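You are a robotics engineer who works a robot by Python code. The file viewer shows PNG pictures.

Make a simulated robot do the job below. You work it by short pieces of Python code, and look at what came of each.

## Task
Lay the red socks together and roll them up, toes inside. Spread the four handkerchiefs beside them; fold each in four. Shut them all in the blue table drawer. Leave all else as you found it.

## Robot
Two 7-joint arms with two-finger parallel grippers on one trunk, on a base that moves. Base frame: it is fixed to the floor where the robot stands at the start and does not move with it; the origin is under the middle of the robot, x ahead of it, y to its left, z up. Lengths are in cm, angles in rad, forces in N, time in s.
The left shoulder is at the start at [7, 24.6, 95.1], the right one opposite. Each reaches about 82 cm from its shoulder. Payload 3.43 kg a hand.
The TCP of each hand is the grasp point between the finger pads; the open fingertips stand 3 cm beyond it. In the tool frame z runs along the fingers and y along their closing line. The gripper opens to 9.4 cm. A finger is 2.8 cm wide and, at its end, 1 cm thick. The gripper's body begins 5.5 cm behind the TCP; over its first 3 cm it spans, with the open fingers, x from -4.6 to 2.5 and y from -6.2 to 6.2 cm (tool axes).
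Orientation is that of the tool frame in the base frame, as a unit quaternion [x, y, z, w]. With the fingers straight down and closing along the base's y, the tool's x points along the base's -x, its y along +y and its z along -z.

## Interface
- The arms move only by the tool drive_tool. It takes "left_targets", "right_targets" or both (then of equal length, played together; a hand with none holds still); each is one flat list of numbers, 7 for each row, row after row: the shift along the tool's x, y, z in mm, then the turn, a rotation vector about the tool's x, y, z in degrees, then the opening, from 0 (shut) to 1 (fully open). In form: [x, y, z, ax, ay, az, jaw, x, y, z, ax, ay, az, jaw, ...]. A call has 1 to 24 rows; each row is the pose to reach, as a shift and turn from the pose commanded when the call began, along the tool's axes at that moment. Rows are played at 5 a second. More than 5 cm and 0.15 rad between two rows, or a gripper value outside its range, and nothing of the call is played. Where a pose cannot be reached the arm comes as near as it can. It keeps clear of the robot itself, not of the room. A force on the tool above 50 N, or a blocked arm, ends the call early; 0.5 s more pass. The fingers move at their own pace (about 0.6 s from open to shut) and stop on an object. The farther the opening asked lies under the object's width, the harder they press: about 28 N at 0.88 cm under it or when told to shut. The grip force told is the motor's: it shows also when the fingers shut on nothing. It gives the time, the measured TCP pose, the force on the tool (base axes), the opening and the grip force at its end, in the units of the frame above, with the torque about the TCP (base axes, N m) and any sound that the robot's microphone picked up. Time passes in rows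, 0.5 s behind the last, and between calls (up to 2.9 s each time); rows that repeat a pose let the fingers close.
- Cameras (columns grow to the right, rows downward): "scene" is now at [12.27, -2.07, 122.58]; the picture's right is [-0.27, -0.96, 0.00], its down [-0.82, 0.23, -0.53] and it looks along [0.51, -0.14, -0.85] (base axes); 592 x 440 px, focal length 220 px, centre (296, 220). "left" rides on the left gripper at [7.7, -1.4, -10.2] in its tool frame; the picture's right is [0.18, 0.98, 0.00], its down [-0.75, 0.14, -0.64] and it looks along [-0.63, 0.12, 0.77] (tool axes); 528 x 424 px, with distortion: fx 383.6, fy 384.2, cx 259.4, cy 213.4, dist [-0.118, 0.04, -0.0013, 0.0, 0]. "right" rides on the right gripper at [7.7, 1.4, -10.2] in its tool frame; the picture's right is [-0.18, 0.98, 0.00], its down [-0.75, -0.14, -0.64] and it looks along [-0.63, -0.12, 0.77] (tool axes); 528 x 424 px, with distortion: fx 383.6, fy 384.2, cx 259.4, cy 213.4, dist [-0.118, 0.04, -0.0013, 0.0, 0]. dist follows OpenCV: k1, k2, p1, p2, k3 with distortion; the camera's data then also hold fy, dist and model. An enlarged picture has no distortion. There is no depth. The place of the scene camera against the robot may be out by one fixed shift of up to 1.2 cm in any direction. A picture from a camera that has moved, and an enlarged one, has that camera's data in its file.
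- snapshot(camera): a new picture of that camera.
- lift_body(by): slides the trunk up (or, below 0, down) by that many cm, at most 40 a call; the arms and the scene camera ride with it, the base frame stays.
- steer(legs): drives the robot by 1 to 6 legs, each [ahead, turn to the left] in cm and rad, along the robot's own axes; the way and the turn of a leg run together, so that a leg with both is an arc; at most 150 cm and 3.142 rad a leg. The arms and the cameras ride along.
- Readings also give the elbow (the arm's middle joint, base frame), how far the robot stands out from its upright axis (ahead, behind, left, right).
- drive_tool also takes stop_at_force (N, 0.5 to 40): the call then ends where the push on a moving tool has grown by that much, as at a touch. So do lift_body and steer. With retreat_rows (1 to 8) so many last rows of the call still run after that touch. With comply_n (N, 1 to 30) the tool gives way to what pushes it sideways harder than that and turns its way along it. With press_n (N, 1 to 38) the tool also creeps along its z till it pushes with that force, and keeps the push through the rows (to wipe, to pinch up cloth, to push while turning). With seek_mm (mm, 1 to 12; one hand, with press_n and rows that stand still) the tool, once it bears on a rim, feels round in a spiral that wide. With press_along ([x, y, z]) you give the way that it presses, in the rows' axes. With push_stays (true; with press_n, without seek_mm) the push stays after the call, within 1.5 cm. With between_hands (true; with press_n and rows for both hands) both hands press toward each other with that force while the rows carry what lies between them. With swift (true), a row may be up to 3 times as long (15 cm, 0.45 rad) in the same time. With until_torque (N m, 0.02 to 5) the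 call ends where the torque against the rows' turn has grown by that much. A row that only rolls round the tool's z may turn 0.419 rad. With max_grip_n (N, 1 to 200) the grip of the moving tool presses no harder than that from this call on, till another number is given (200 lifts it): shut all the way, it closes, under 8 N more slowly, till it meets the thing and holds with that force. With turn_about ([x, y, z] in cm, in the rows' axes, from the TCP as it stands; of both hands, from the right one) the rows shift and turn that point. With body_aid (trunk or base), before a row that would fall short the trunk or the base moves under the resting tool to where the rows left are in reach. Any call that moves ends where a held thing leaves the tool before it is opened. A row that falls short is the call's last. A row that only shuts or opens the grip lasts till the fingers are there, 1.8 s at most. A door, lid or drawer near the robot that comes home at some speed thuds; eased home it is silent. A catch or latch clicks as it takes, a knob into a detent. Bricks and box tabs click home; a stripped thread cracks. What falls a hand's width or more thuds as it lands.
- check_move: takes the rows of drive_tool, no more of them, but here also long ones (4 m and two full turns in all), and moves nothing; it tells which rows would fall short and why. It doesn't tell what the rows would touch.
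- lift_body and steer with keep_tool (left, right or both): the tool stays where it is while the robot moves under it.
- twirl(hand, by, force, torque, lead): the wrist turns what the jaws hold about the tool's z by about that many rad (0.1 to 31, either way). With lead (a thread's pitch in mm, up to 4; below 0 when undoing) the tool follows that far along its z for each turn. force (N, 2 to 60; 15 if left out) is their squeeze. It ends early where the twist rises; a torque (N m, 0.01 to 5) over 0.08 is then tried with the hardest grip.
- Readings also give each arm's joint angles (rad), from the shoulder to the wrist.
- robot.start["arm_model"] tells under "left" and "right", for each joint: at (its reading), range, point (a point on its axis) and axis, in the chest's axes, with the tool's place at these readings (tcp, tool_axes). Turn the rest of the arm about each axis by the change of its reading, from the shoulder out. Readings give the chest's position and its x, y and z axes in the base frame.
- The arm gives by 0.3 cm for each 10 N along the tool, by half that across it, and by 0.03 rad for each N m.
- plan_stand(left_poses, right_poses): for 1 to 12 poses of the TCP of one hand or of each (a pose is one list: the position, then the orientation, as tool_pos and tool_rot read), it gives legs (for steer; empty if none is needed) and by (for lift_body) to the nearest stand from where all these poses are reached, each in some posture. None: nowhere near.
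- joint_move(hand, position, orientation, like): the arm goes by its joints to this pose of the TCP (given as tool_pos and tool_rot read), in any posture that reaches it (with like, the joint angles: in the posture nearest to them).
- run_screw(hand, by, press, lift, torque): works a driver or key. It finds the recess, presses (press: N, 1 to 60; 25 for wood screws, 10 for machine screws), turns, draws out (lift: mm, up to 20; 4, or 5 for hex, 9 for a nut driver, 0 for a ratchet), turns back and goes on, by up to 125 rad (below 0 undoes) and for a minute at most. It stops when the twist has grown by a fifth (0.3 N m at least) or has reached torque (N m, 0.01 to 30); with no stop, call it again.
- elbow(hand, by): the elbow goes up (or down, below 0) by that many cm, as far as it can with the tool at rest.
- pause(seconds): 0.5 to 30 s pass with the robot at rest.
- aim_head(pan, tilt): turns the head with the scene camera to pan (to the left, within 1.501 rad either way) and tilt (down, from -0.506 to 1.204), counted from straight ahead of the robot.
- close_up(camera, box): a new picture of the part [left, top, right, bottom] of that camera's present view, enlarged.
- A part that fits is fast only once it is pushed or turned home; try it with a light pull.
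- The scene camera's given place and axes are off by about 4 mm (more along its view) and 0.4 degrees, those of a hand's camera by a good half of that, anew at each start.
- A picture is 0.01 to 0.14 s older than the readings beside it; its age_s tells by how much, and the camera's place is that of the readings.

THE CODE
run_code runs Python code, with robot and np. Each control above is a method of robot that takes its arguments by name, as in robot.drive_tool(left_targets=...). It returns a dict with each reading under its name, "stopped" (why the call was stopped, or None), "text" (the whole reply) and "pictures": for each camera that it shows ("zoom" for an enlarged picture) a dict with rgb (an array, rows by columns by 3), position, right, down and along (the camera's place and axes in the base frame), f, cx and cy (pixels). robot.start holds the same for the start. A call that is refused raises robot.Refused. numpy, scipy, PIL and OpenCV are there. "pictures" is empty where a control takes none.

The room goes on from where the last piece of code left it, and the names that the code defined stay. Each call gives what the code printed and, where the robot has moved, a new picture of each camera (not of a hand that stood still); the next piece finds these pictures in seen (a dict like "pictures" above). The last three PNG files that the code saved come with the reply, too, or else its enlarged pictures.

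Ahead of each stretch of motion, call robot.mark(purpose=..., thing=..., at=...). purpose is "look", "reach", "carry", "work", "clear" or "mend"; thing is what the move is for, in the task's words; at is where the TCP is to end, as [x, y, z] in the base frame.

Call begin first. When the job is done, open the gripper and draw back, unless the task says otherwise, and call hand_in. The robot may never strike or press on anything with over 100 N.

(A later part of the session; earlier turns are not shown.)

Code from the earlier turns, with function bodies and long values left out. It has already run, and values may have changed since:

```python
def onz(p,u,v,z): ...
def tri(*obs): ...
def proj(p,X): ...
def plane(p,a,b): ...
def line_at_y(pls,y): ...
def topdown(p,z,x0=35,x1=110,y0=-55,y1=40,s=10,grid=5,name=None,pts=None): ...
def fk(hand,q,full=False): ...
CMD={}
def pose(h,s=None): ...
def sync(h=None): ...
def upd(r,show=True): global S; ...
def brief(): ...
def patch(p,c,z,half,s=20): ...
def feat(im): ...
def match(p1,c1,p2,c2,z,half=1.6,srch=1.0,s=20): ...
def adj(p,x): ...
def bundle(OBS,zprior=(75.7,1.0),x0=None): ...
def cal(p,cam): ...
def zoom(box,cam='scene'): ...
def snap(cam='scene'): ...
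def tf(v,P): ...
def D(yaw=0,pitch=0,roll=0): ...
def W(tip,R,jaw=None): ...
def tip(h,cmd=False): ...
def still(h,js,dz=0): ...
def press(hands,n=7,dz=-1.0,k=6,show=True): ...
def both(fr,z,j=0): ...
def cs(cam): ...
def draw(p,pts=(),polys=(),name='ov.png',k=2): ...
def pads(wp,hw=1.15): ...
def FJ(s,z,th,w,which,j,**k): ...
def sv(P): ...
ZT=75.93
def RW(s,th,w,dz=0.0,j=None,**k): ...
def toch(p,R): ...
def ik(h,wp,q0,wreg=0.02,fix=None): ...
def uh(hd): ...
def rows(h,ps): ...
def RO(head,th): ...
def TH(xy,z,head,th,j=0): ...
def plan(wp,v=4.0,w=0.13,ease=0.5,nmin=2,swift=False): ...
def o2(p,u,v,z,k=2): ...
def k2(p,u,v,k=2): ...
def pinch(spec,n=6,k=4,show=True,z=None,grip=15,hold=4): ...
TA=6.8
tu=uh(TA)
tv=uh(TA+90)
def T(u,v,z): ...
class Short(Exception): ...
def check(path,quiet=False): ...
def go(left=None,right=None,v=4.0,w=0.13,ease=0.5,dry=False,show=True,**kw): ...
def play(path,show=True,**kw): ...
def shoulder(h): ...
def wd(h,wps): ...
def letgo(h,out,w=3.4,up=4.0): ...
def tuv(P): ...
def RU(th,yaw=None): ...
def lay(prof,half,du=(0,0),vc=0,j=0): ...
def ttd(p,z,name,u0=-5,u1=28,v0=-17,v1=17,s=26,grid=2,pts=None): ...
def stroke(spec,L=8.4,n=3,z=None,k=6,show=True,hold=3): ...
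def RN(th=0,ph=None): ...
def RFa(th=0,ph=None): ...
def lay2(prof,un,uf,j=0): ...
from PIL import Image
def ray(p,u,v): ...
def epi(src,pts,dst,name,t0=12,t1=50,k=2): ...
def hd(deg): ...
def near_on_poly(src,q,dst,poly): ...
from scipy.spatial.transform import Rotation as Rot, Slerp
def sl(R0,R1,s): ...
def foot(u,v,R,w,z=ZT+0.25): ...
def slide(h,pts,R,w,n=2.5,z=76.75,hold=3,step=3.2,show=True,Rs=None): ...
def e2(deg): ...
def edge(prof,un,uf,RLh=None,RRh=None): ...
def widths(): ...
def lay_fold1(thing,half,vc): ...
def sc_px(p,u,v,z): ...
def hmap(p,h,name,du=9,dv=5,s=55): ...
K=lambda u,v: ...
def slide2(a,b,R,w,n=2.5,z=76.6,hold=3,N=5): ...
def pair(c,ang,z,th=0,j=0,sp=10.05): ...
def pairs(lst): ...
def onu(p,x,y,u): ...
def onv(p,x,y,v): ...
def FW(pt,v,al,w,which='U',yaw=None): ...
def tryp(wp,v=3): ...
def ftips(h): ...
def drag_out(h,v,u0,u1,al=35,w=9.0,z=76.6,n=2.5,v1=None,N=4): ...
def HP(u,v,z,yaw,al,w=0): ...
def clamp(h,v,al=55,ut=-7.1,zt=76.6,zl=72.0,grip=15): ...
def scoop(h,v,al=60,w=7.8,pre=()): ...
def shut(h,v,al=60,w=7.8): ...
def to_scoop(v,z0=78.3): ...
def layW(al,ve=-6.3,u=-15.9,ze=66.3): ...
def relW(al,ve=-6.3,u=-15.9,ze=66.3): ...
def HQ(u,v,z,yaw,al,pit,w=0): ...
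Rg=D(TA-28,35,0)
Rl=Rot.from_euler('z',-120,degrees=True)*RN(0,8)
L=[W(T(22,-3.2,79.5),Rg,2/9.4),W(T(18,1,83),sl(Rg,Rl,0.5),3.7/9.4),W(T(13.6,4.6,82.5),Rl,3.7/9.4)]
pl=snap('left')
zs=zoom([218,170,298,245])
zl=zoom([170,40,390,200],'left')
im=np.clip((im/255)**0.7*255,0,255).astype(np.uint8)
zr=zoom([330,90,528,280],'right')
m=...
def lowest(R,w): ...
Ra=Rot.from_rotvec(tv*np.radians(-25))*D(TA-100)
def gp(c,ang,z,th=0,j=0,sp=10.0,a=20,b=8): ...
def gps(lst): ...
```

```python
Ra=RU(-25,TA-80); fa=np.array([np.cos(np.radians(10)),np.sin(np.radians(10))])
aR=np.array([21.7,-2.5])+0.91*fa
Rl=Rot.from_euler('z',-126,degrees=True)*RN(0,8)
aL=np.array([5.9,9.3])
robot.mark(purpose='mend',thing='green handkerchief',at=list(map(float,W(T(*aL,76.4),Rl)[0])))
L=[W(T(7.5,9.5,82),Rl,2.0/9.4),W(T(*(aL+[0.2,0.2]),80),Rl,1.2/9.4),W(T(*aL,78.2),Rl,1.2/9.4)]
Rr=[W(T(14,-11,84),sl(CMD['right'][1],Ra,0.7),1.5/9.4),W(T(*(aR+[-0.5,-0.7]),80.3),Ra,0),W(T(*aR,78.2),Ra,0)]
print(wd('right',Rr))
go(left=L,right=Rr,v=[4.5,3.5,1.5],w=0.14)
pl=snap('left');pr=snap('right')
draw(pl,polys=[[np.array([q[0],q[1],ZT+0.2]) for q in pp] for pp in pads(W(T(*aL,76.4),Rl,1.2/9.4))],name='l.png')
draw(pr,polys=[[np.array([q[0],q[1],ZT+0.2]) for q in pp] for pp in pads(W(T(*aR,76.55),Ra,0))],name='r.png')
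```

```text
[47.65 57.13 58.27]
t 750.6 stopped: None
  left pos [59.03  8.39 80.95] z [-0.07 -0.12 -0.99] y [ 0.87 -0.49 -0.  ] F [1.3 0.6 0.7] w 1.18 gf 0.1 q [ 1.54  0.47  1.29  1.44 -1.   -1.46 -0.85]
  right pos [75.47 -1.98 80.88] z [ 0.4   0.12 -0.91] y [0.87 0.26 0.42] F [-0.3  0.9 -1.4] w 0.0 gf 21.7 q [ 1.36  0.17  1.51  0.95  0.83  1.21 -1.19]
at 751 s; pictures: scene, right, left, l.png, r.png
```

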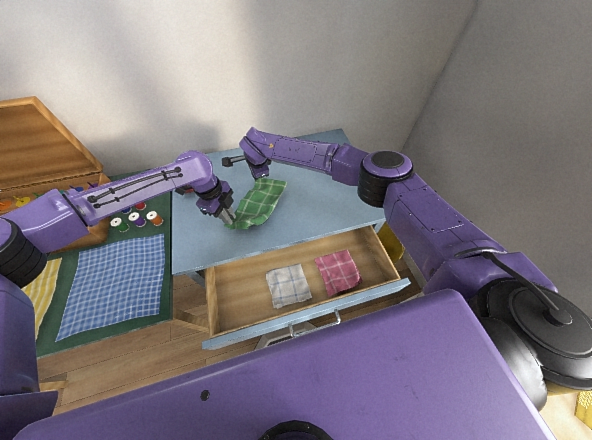

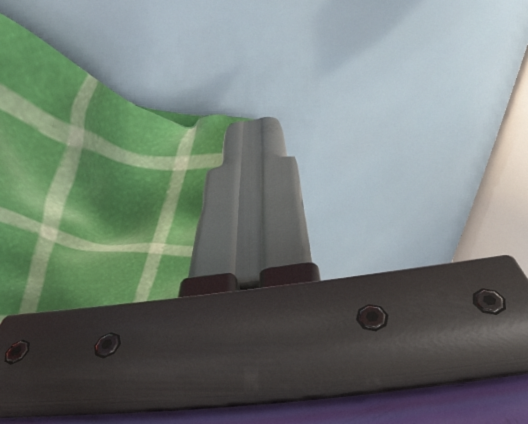

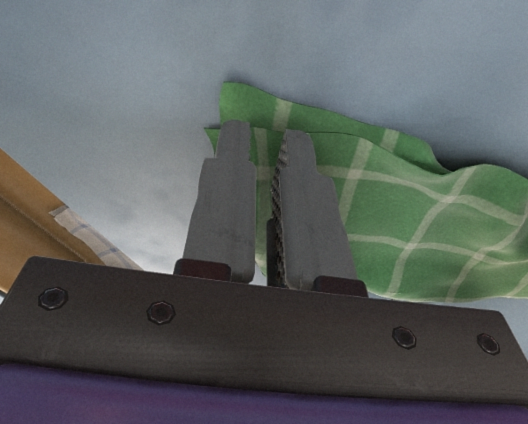

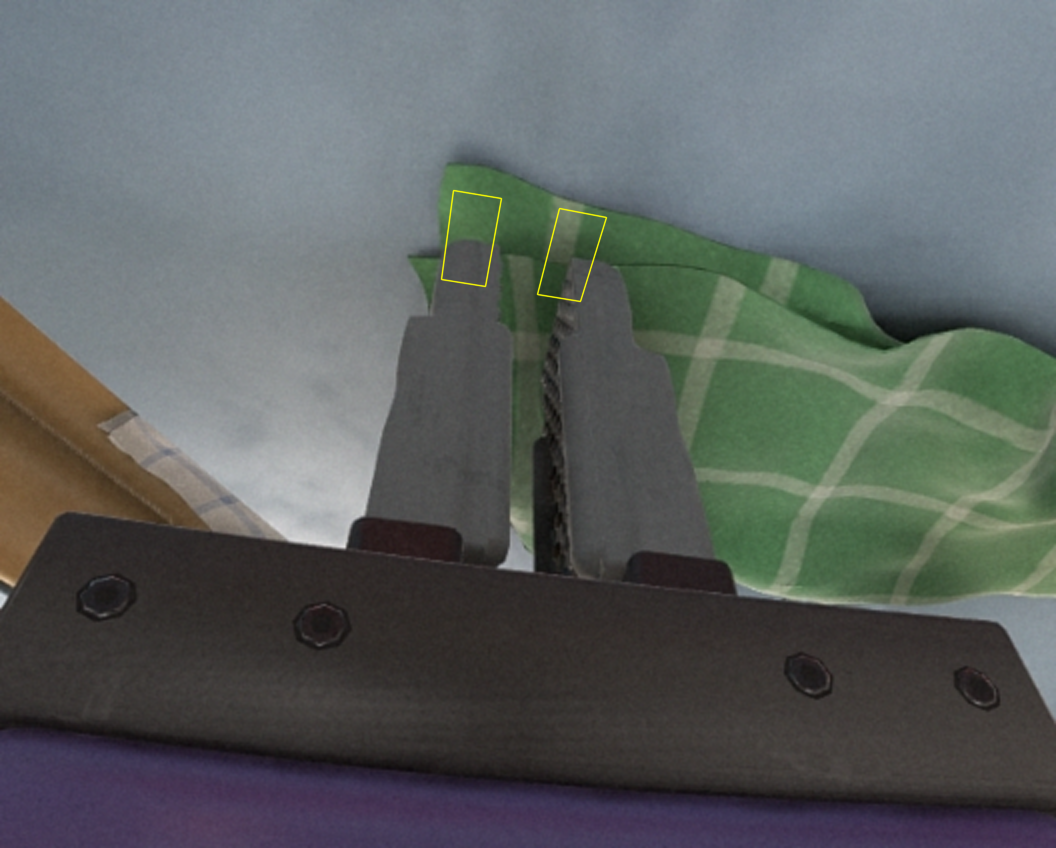

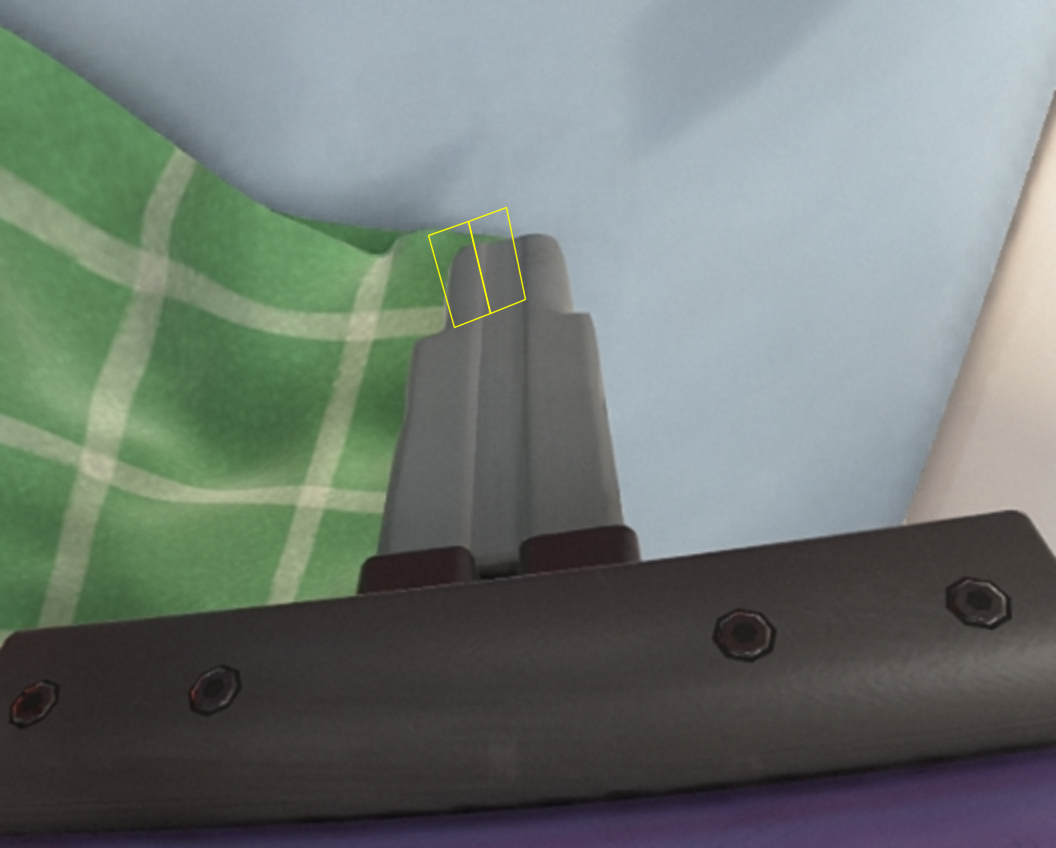

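```python
aL2=aL+np.array([-0.15,-0.25])+np.array([0.15,-0.1]); aR2=aR-0.3*fa
bL=aL2+2.4*np.array([-0.744,0.668])
robot.mark(purpose='mend',thing='green handkerchief',at=list(map(float,W(T(*bL,76.4),Rl)[0])))
play({'left':[W(T(*aL2,77.2),Rl,1.2/9.4),W(T(*aL2,76.55),Rl,1.2/9.4)],'right':[W(T(*aR2,77.3),Ra,0),W(T(*aR2,76.65),Ra,0)]},False)
pl_=[W(T(*aL2,76.42-0.01*i),Rl,1.2/9.4) for i in range(5)]+[W(T(*(aL2+(bL-aL2)*s),76.37),Rl,1.2/9.4) for s in (0.15,0.45,0.75,0.93,1.0)]
pr_=[W(T(*aR2,76.5-0.005*i),Ra,0) for i in range(10)]
r=play({'left':pl_,'right':pr_},True,press_n=5)
print(tuv(tip('left')),tuv(tip('right')))
pl=snap('left');Image.fromarray(pl['rgb']).resize((1056,848),Image.LANCZOS).save('l.png')
zs=zoom([218,170,298,245])
ttd(zs,ZT+0.2,'g_top.png',u0=-6,u1=26,v0=-16,v1=16,s=26)
```

```text
t 753.8 stopped: None
  left pos [57.14  9.25 79.2 ] z [-0.07 -0.13 -0.99] y [ 0.87 -0.49  0.01] F [ 4.  -1.5  4.7] w 1.18 gf 0.1 q [ 1.53  0.53  1.25  1.52 -1.05 -1.39 -0.85]
  right pos [75.29 -2.04 79.14] z [ 0.41  0.13 -0.9 ] y [0.87 0.26 0.43] F [-2.3  1.6  5.4] w 0.0 gf 21.6 q [ 1.33  0.16  1.51  0.93  0.83  1.17 -1.18]
[ 4.21 10.45 76.23] [22.39 -2.33 76.43]
at 754 s; pictures: scene, right, left, l.png, g_top.png
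```

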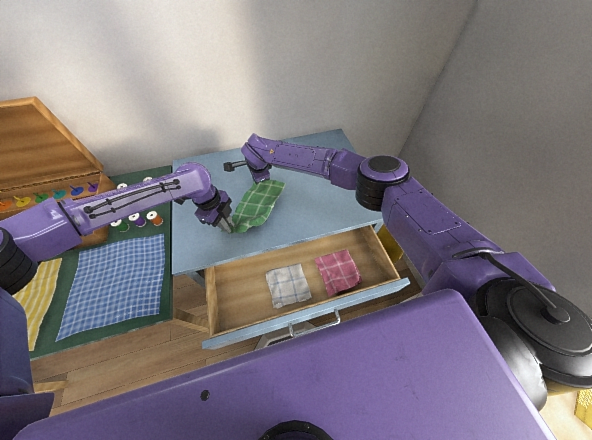

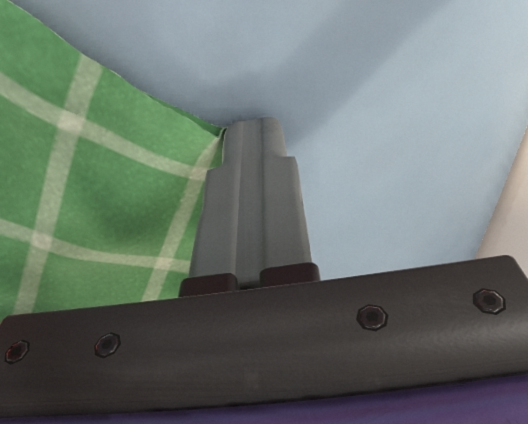

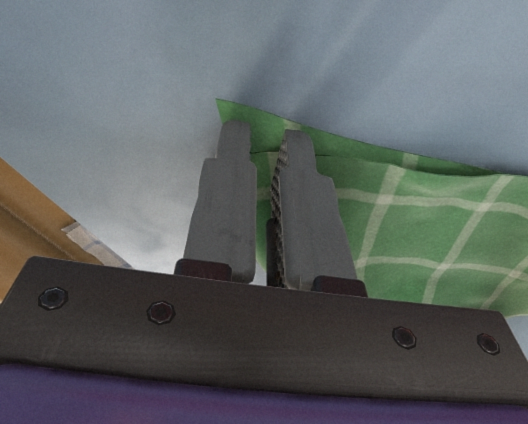

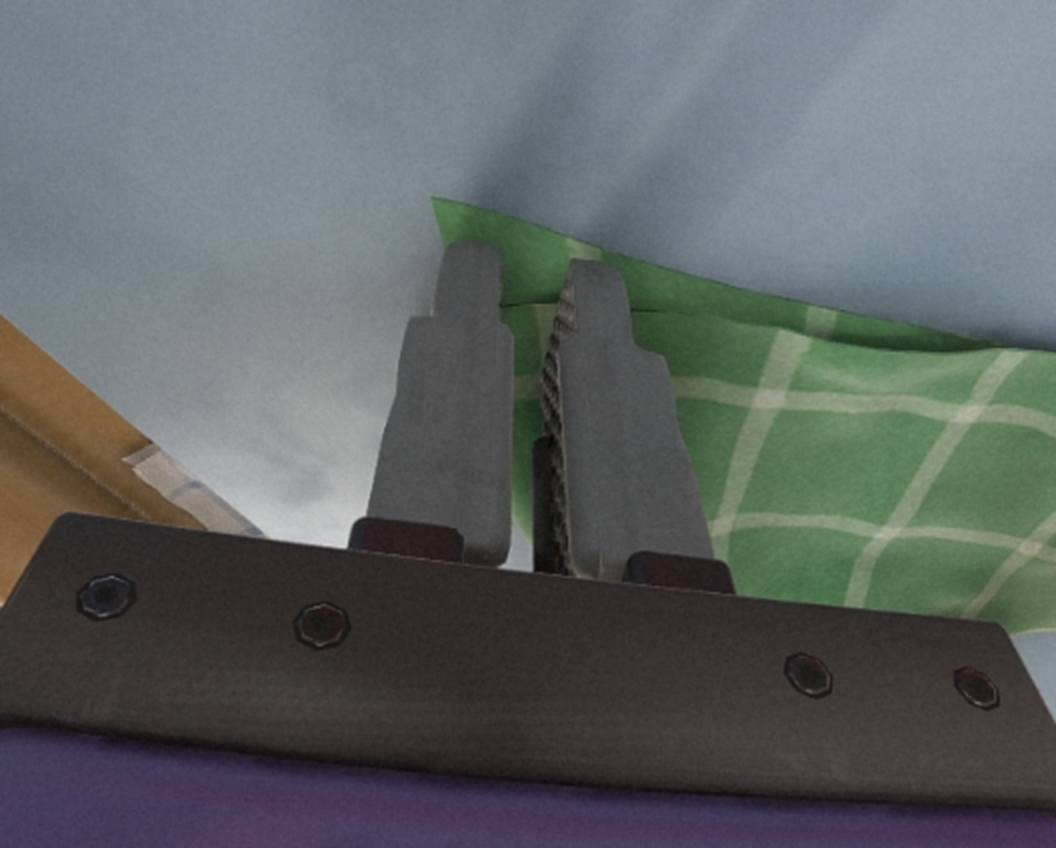

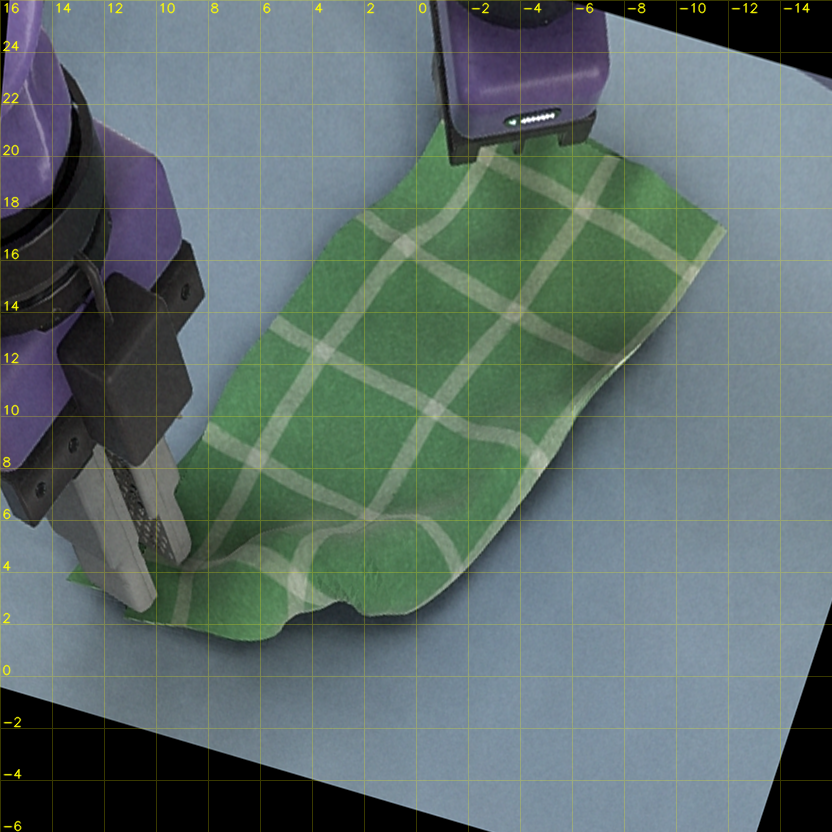

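```python
zl=zoom([280,90,528,290],'left'); zr=zoom([0,0,260,210],'right')
a=ttd(zl,ZT+0.2,'l.png',u0=4,u1=24,v0=-6,v1=14,s=45,grid=1)
b=ttd(zr,ZT+0.2,'r.png',u0=4,u1=24,v0=-6,v1=14,s=45,grid=1)
Image.fromarray(zl['rgb']).resize((zl['rgb'].shape[1]*2,zl['rgb'].shape[0]*2),Image.LANCZOS).save('z.png')
print(tuv(zl['position']),tuv(zr['position']))
```

```text
[ 8.6  18.95 88.17] [16.83  4.55 89.07]
at 754 s; pictures: l.png, r.png, z.png
```

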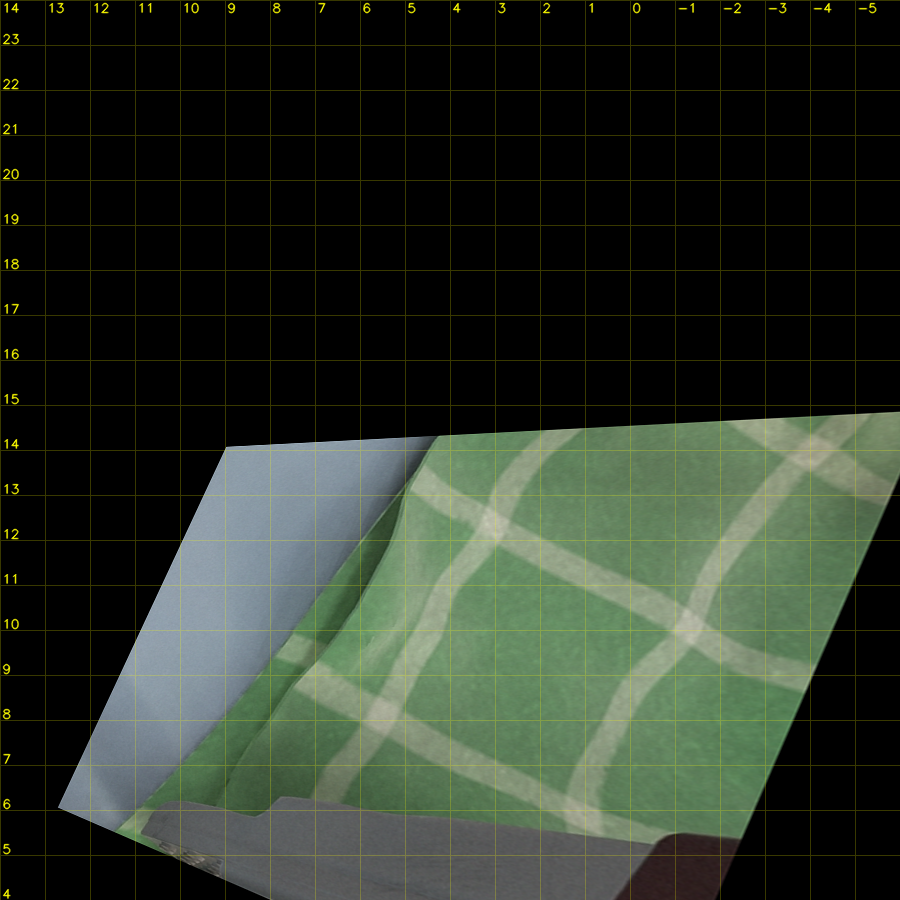

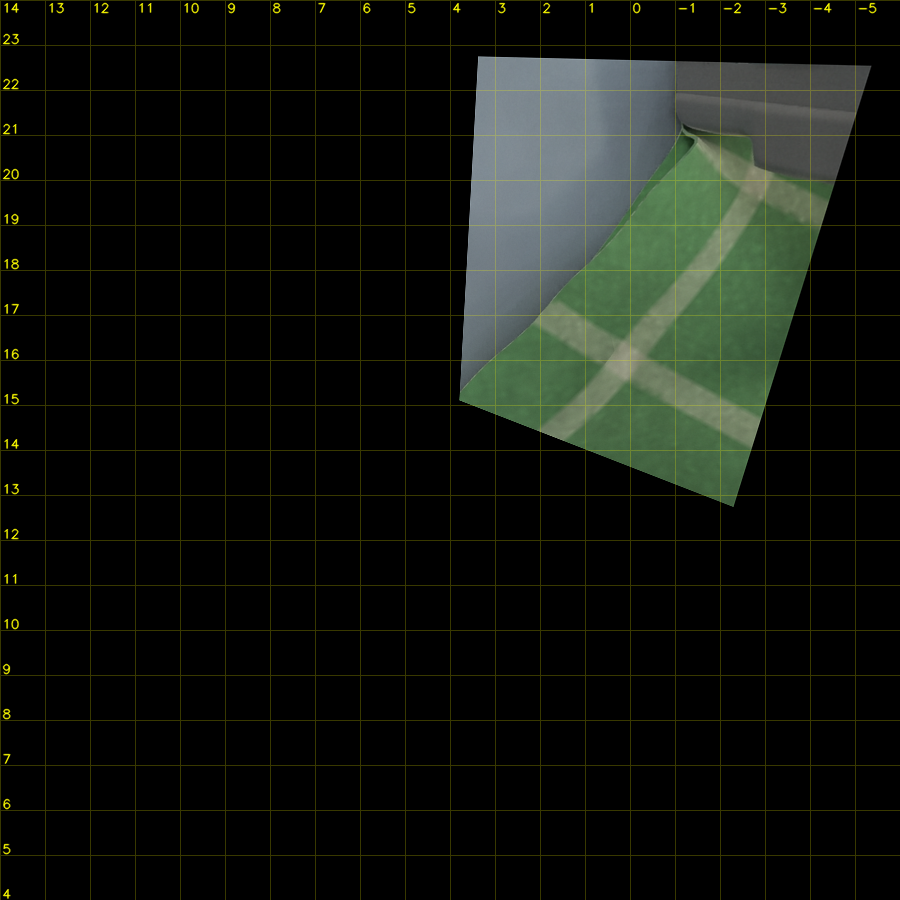

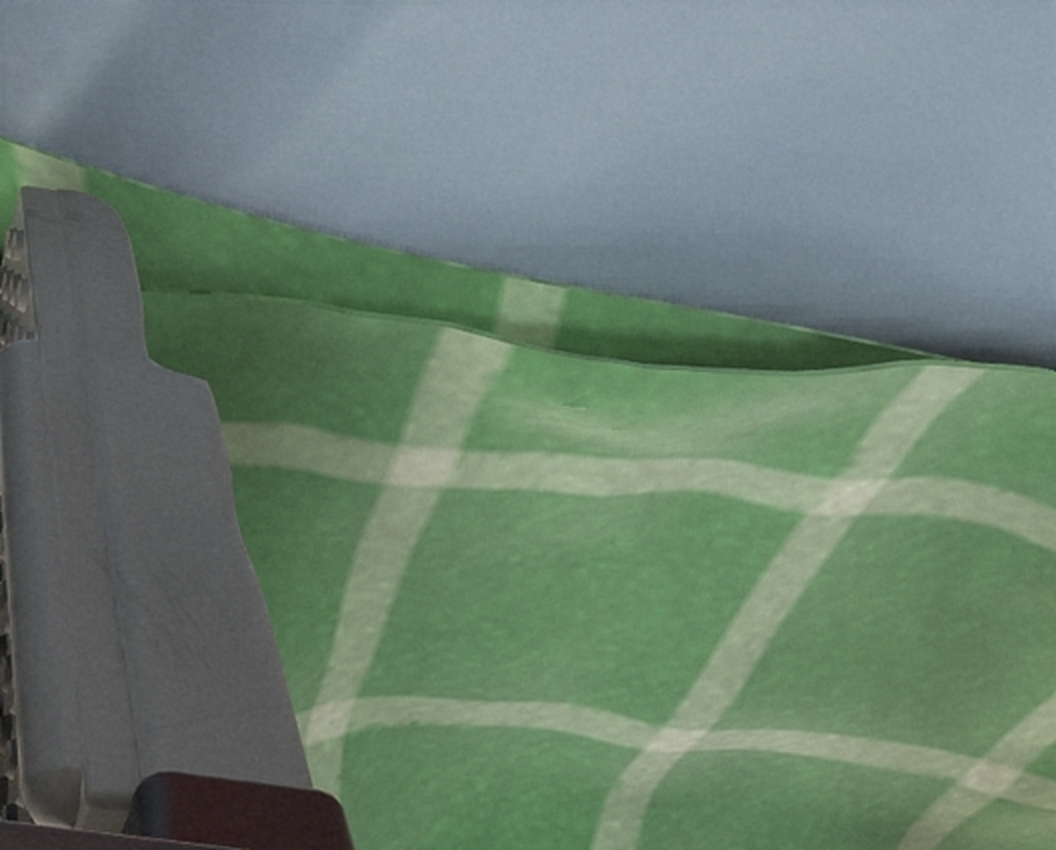

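```python
mm=np.array([0.545,0.839]); axx=np.array([0.839,-0.545])
Rz=Rot.from_euler('z',-123,degrees=True)
Rl2=Rz*RN(0,8); Rr2=Rz*RN(0,-14)
pR=np.array([11.1,-2.1]); hL=np.array([14.6,7.2])
robot.mark(purpose='mend',thing='green handkerchief',at=list(map(float,W(T(*pR,76.5),Rr2)[0])))
L=[W(T(4.4,10.4,78.2),Rl,1.2/9.4),W(T(8,10.5,81),Rl,3/9.4),W(T(*(hL+[-1.5,1.3]),81.5),Rl2,3.7/9.4),W(T(*hL,81.5),Rl2,3.7/9.4)]
Rr=[W(T(22.2,-2.4,78.4),Ra,0),W(T(18,-4.5,81),sl(Ra,Rr2,0.4),2/9.4),W(T(*(pR+[0.8,-0.5]),80),Rr2,2.8/9.4),W(T(*pR,77.6),Rr2,2.8/9.4)]
print(wd('left',L))
go(left=L,right=Rr,v=[1.5,3.5,3.5,1.8],w=0.14)
pl=snap('left');pr=snap('right')
draw(pr,polys=[[np.array([q[0],q[1],ZT+0.4]) for q in pp] for pp in pads(W(T(*pR,76.5),Rr2,2.8/9.4))],name='r.png')
Image.fromarray(pl['rgb']).resize((1056,848),Image.LANCZOS).save('l.png')
```

```text
[49.18 52.   57.16 58.95]
t 756.4 stopped: None
  left pos [67.84  7.41 84.17] z [-0.07 -0.12 -0.99] y [ 0.9  -0.44 -0.01] F [ 0.7  0.7 -0.4] w 3.55 gf 0.1 q [ 1.53  0.18  1.33  0.88 -0.81 -1.61 -1.  ]
  right pos [65.01 -3.39 80.18] z [ 0.11  0.21 -0.97] y [ 0.9  -0.45  0.  ] F [-0.1  1.1 -0.9] w 2.81 gf 0.1 q [ 1.26  0.4   1.64  1.35  0.9   1.44 -0.46]
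at 756 s; pictures: scene, right, left, r.png, l.png
```

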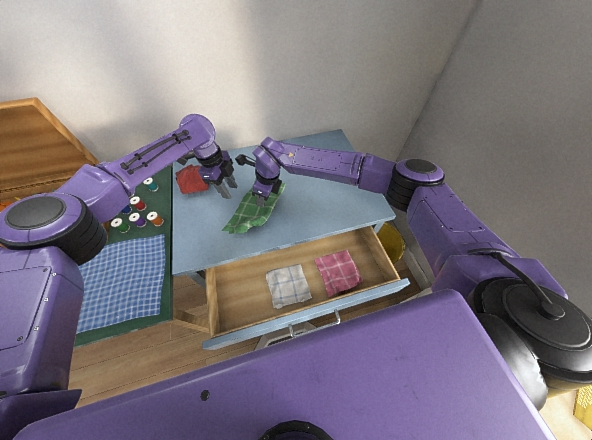

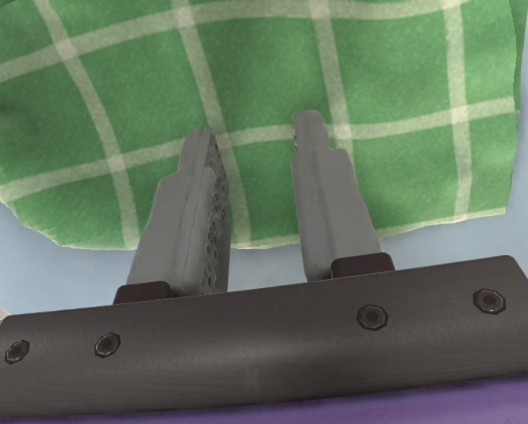

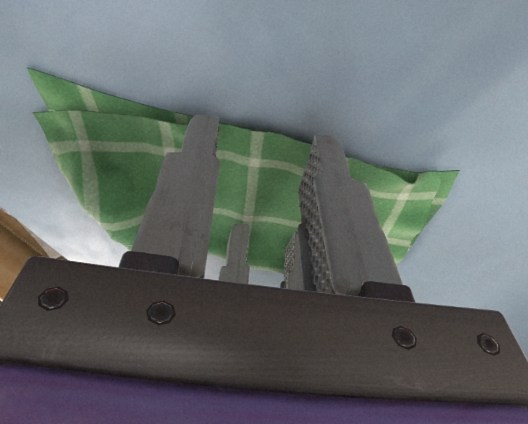

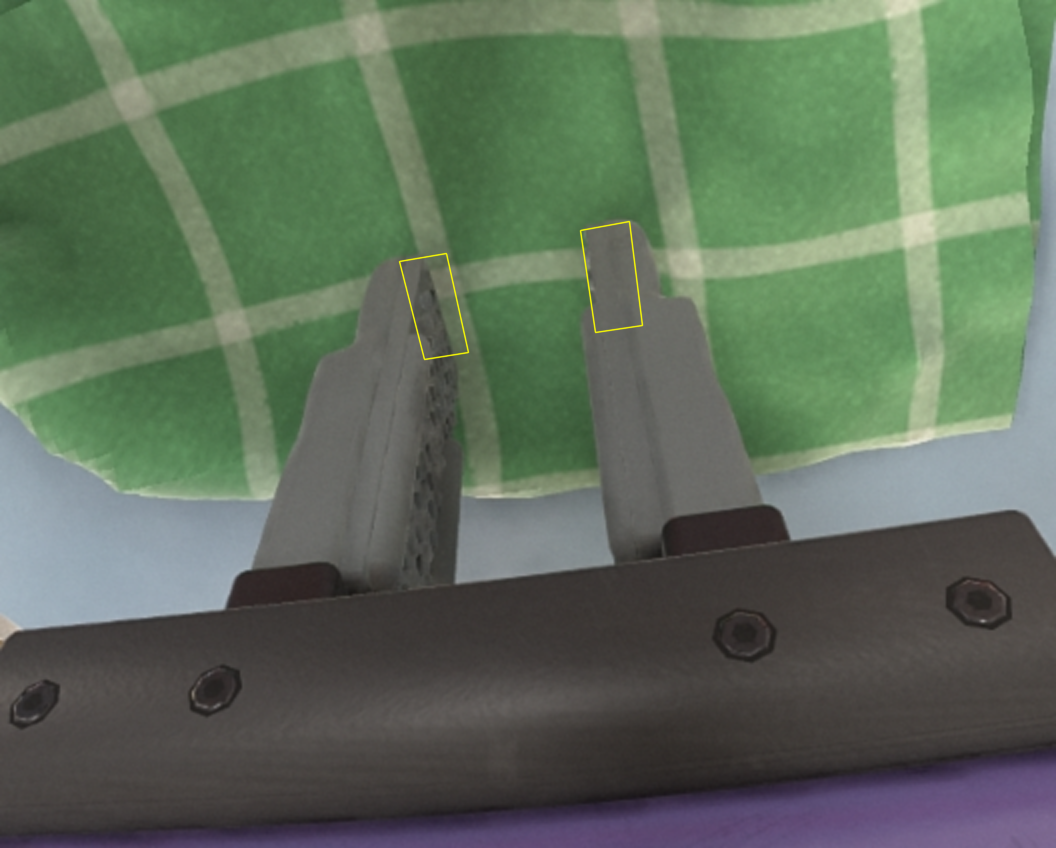

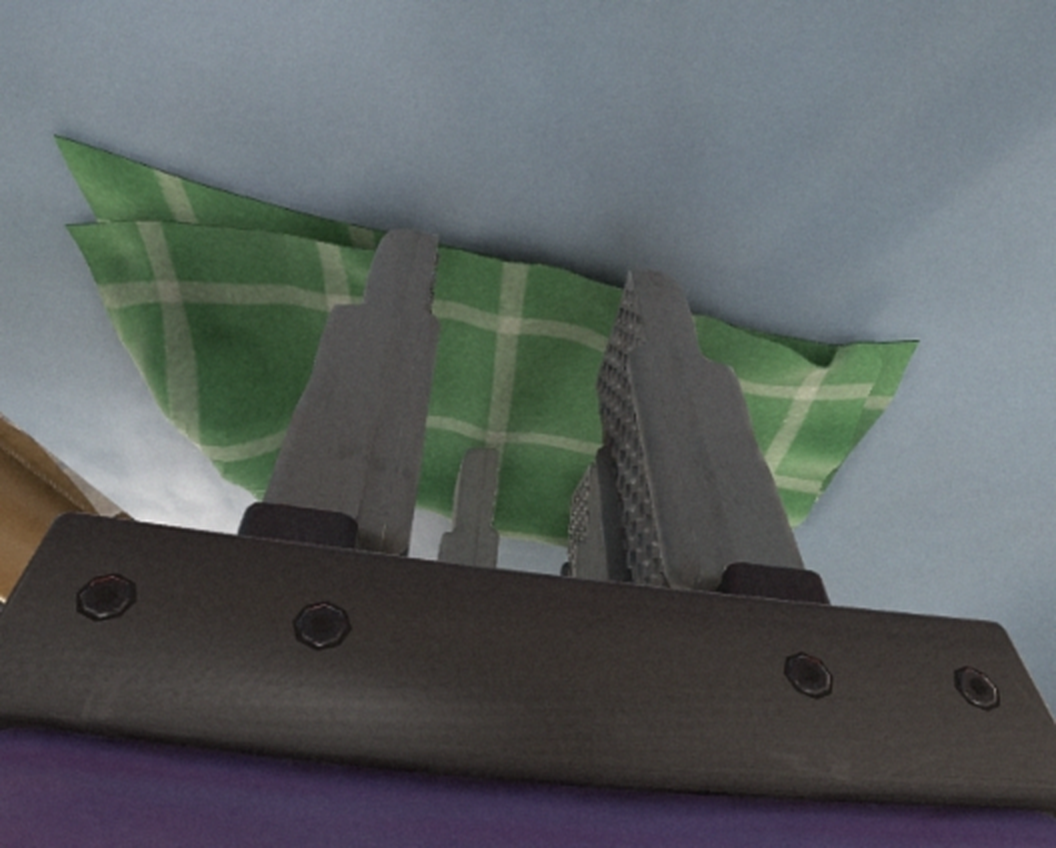

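```python
robot.mark(purpose='mend',thing='green handkerchief',at=list(map(float,W(T(*(pR-1.5*mm),77.0),Rr2)[0])))
play({'right':[W(T(*pR,76.8),Rr2,2.8/9.4)]},False)
r=pinch({'right':(T(*pR,0),Rr2,2.8,(0,0))},n=7,k=4,z=ZT+0.55,grip=15)
print(widths(),tuv(tip('right')))
if widths()[1]>0.1:
    go(right=[W(T(*(pR-0.4*mm),76.9),Rr2,0),W(T(*(pR-1.5*mm),77.0),Rr2,0)],v=[0.6,0.6])
zl=zoom([60,60,470,240],'left')
Image.fromarray(zl['rgb']).resize((zl['rgb'].shape[1]*2,zl['rgb'].shape[0]*2),Image.LANCZOS).save('l.png')
ttd(zl,ZT+0.2,'g_l.png',u0=4,u1=24,v0=-6,v1=14,s=45,grid=1)
```

```text
t 760.5 stopped: None
  left pos [67.77  7.42 84.25] z [-0.07 -0.12 -0.99] y [ 0.9  -0.44 -0.01] F [1.3 1.  0.2] w 3.55 gf 0.1 q [ 1.53  0.19  1.33  0.88 -0.81 -1.61 -1.  ]
  right pos [65.03 -3.33 79.23] z [ 0.11  0.21 -0.97] y [ 0.9  -0.45  0.01] F [-0.3  1.9  8.6] w 0.74 gf 14.8 q [ 1.25  0.39  1.64  1.32  0.9   1.42 -0.46]
(3.55, 0.74) [11.21 -2.03 76.32]
t 761.8 stopped: None
  left pos [67.85  7.41 84.21] z [-0.07 -0.12 -0.99] y [ 0.9  -0.44 -0.01] F [0.7 0.7 0. ] w 3.55 gf 0.0 q [ 1.54  0.19  1.33  0.88 -0.81 -1.61 -1.  ]
  right pos [64.27 -4.81 79.49] z [ 0.1   0.22 -0.97] y [ 0.9  -0.44 -0.  ] F [-0.4  0.7 -1.5] w 0.18 gf 14.1 q [ 1.25  0.45  1.63  1.4   0.9   1.42 -0.46]
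at 762 s; pictures: scene, right, l.png, g_l.png
```

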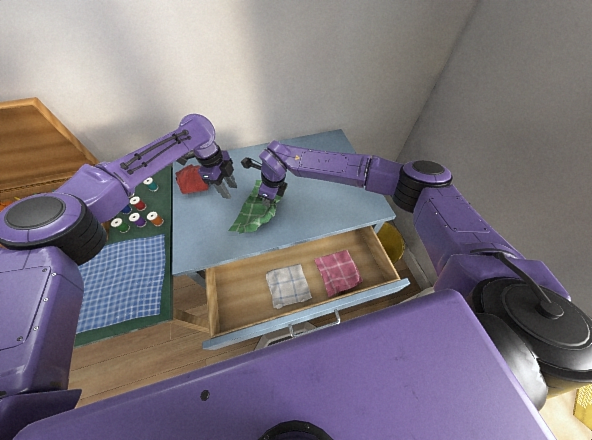

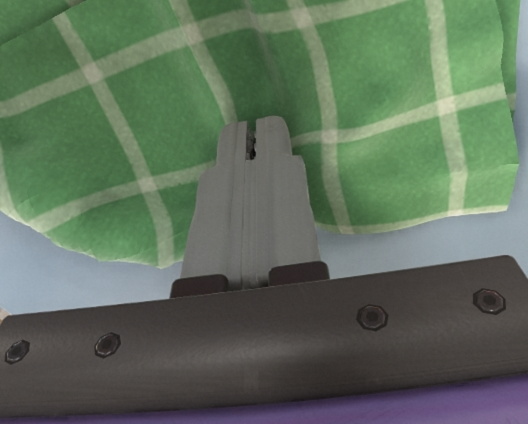

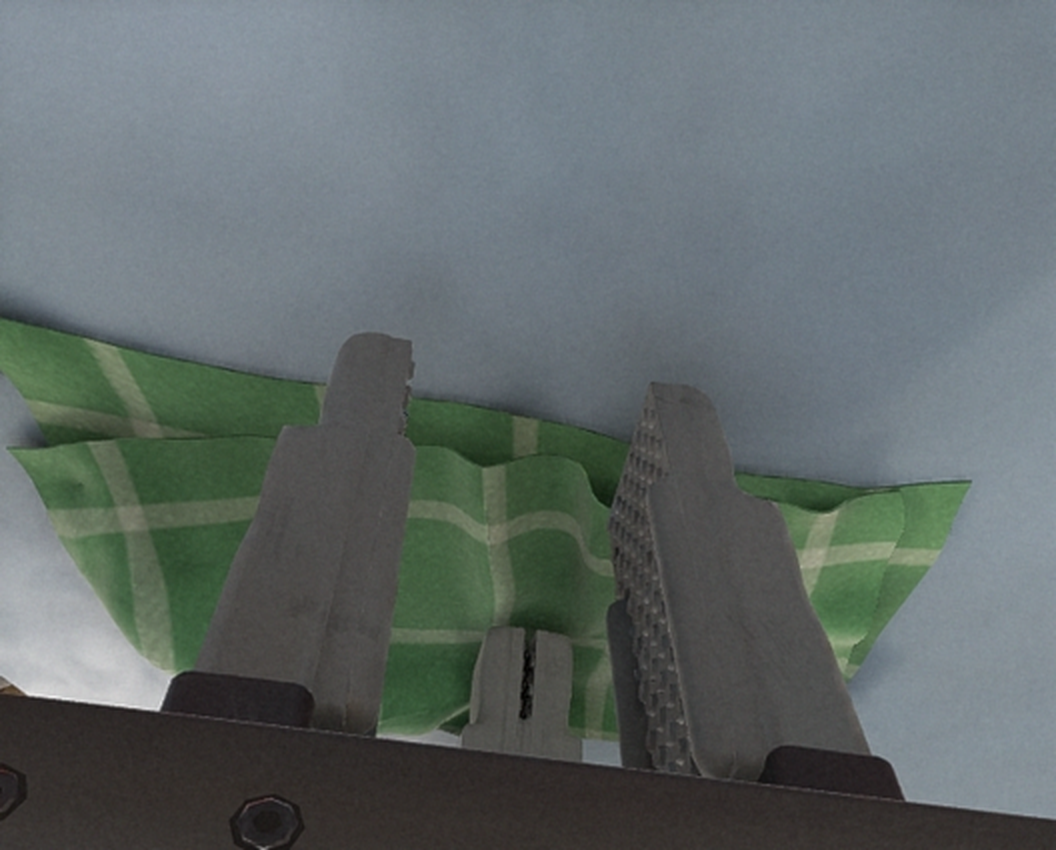

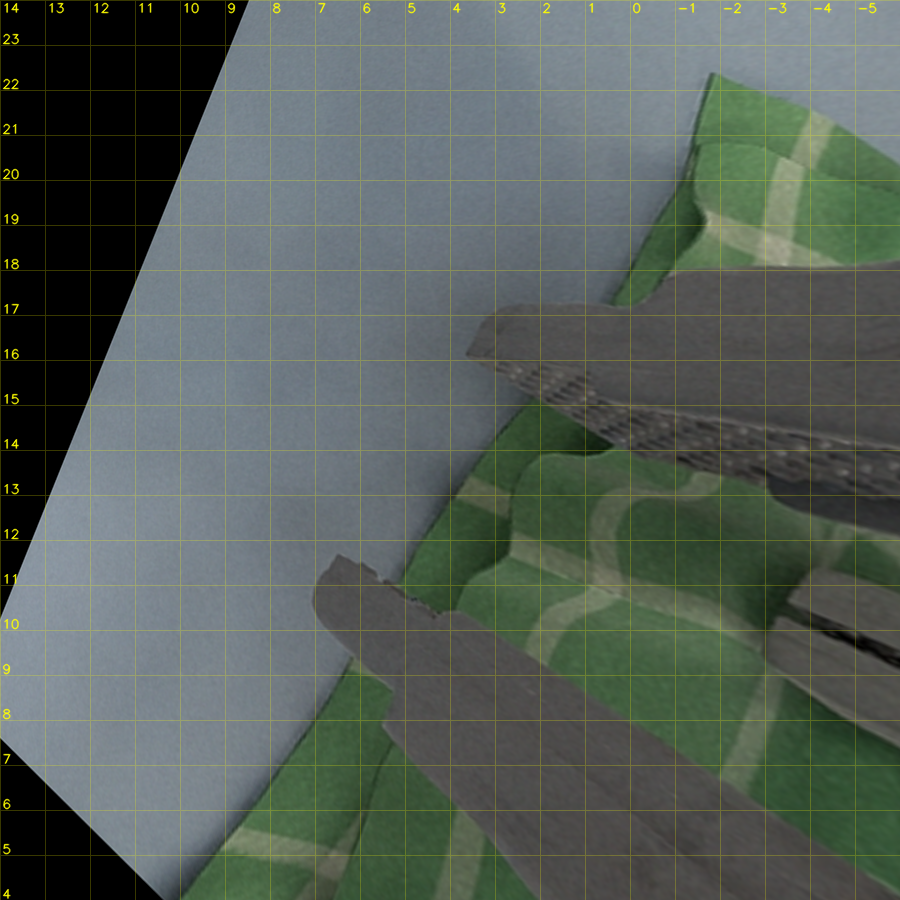

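```python
p1=pR-1.5*mm
Rr3=Rz*RN(0,-19)
pc=np.array([8.3,-4.7])
robot.mark(purpose='reach',thing='green handkerchief',at=list(map(float,W(T(*pc,76.6),Rr3)[0])))
ps=[W(T(*p1,76.5),Rr2,0),W(T(*p1,76.38),Rr2,0.9/9.4),W(T(*p1,76.36),Rr2,1.8/9.4),W(T(*p1,76.36),Rr2,2.7/9.4),W(T(*p1,76.45),Rr2,3.0/9.4),W(T(*p1,77.3),Rr2,3.0/9.4),W(T(*(p1*0.7+pc*0.3),78.6),sl(Rr2,Rr3,0.4),3.3/9.4),W(T(*(p1*0.2+pc*0.8),79.2),sl(Rr2,Rr3,0.8),3.7/9.4),W(T(*pc,79.2),Rr3,3.7/9.4)]
assert check({'right':ps},True)['ok']
play({'right':ps},True)
zl=zoom([0,40,480,290],'left'); pr=snap('right'); zs=zoom([218,170,298,245])
ttd(zl,ZT+0.2,'g_l.png',u0=-2,u1=24,v0=-12,v1=14,s=36,grid=1)
ttd(pr,ZT+0.5,'g_r.png',u0=-2,u1=24,v0=-14,v1=12,s=36,grid=1)
ttd(zs,ZT+0.2,'g_top.png',u0=-2,u1=24,v0=-12,v1=14,s=36,grid=1)
```

```text
t 764.4 stopped: None
  left pos [67.84  7.42 84.2 ] z [-0.07 -0.12 -0.99] y [ 0.9  -0.44 -0.01] F [ 1.7  1.  -0.1] w 3.55 gf 0.0 q [ 1.53  0.19  1.33  0.88 -0.81 -1.61 -1.  ]
  right pos [62.39 -6.62 81.64] z [ 0.14  0.29 -0.95] y [ 0.9  -0.44 -0.  ] F [ 0.4  1.  -1.2] w 3.74 gf 0.0 q [ 1.23  0.6   1.67  1.61  0.9   1.37 -0.39]
at 764 s; pictures: scene, right, g_l.png, g_r.png, g_top.png
```

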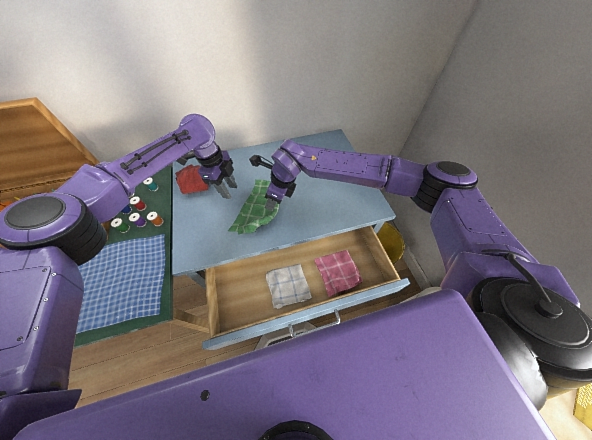

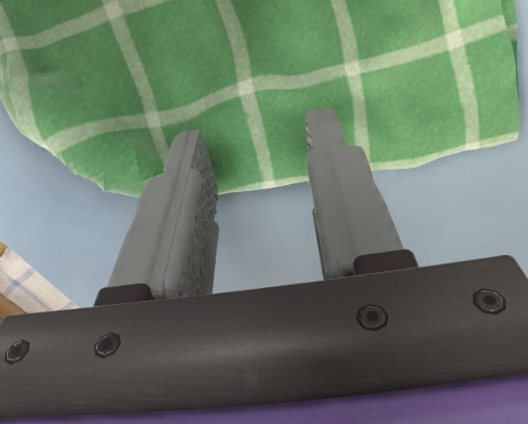

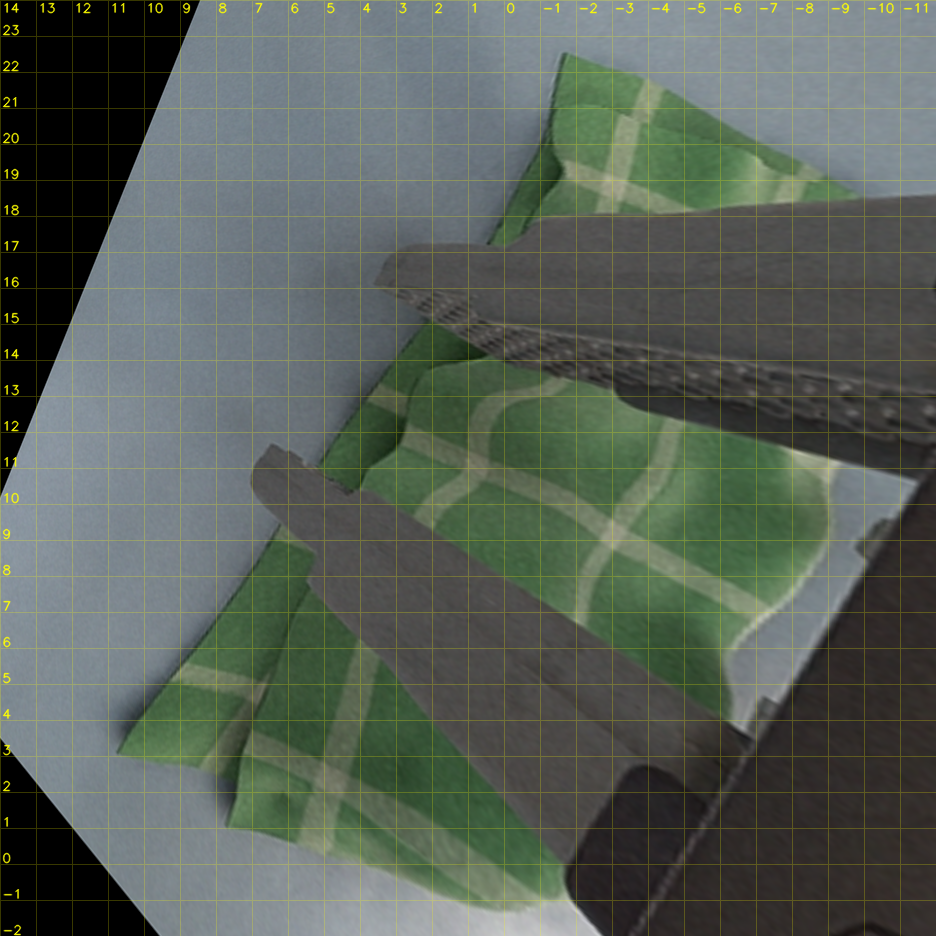

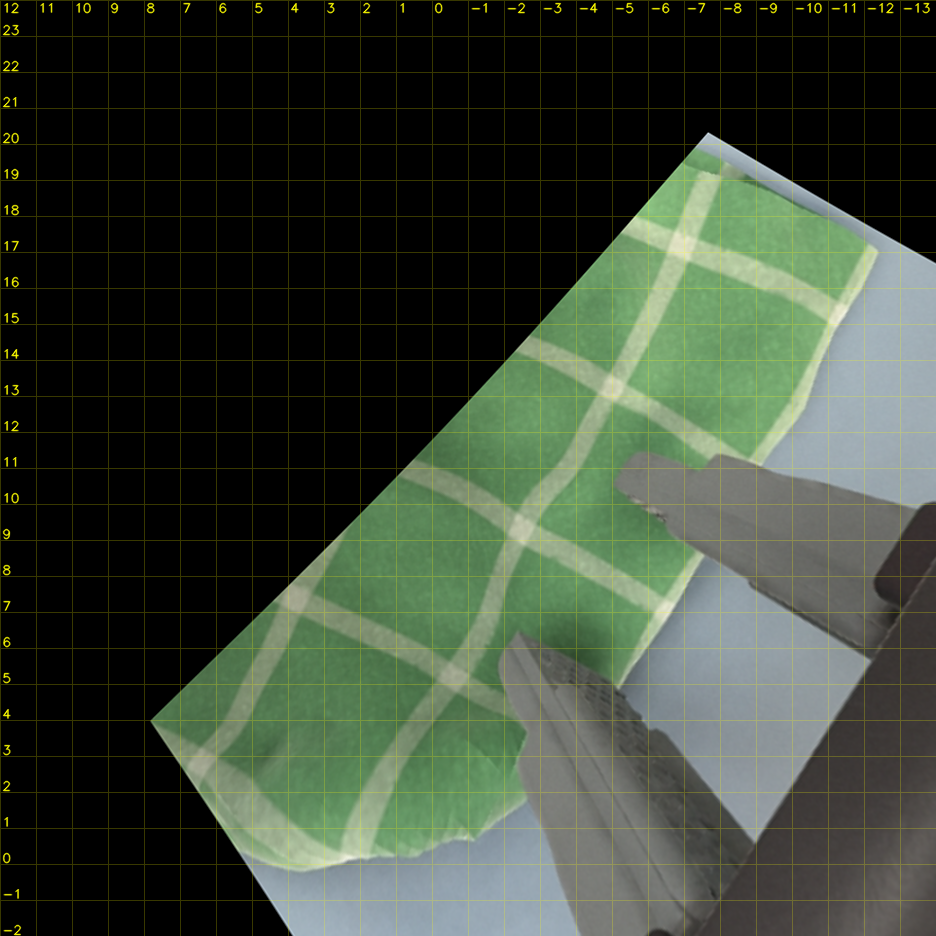

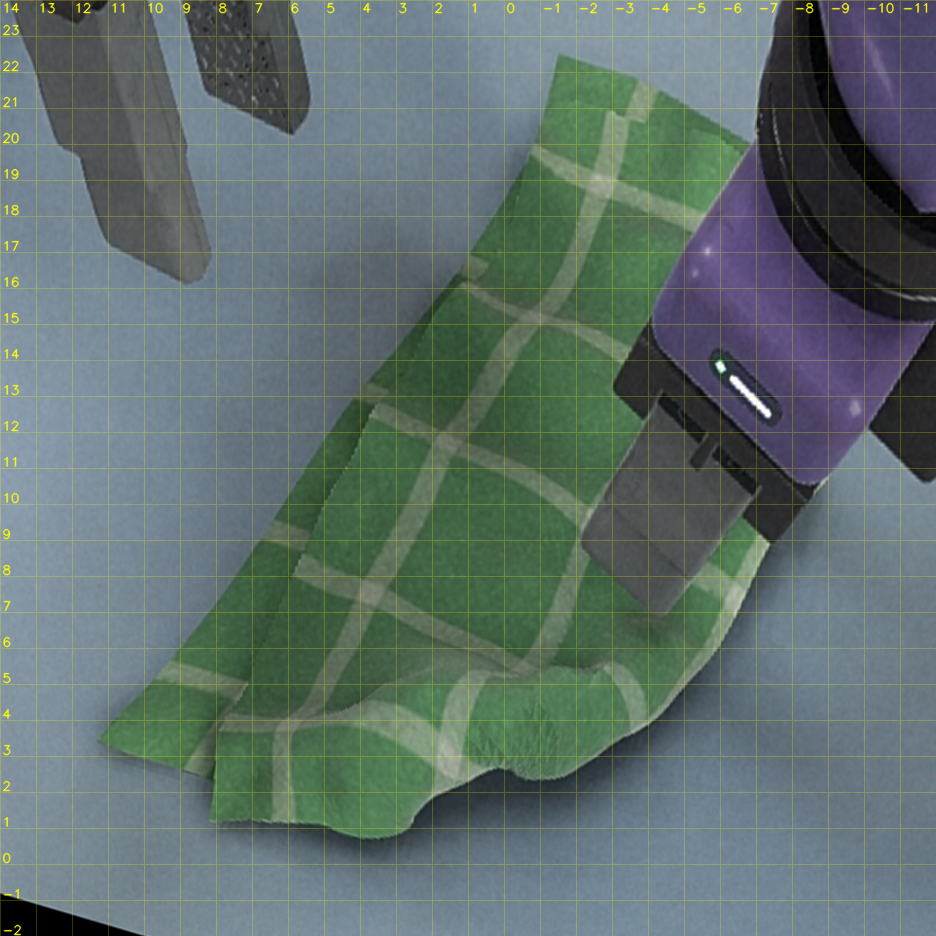

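```python
Rz=Rot.from_euler('z',-121,degrees=True)
Rr3=Rz*RN(0,-17); Rl3=Rz*RN(0,12)
pc=np.array([7.8,-5.1]); pf=np.array([12.15,3.15])
robot.mark(purpose='reach',thing='green handkerchief',at=list(map(float,W(T(*pc,76.4),Rr3)[0])))
go(left=[W(T(*(pf+[0.6,1.0]),79.6),Rl3,3.7/9.4),W(T(*(pf+[0.2,0.3]),78.6),Rl3,3.7/9.4)],right=[W(T(*pc,77.9),Rr3,3.7/9.4),W(T(*pc,76.95),Rr3,3.7/9.4)],v=[2,1.2],show=False)
r=pinch({'right':(T(*pc,0),Rr3,3.7,(0,0))},n=8,k=6,z=ZT+0.7,grip=15)
print(widths(),tuv(tip('right')))
pl=snap('left'); zs=zoom([218,170,298,245])
draw(pl,polys=foot(*pf,Rl3,3.7),name='l.png')
ttd(pl,ZT+0.2,'g_l.png',u0=6,u1=20,v0=-4,v1=10,s=60,grid=1)
ttd(zs,ZT+0.2,'g_top.png',u0=-2,u1=24,v0=-12,v1=14,s=36,grid=1)
```

```text
t 769.2 stopped: None
  left pos [66.05  3.61 81.27] z [-0.09 -0.19 -0.98] y [ 0.91 -0.41 -0.01] F [1.5 1.4 0.4] w 3.55 gf 0.0 q [ 1.49  0.15  1.31  0.9  -0.81 -1.51 -0.97]
  right pos [62.03 -6.9  79.24] z [ 0.12  0.27 -0.96] y [ 0.91 -0.41 -0.01] F [0.3 1.1 8.8] w 0.26 gf 14.1 q [ 1.21  0.58  1.64  1.57  0.91  1.35 -0.43]
(3.55, 0.26) [ 7.83 -5.05 76.37]
at 769 s; pictures: scene, right, left, l.png, g_l.png, g_top.png
```

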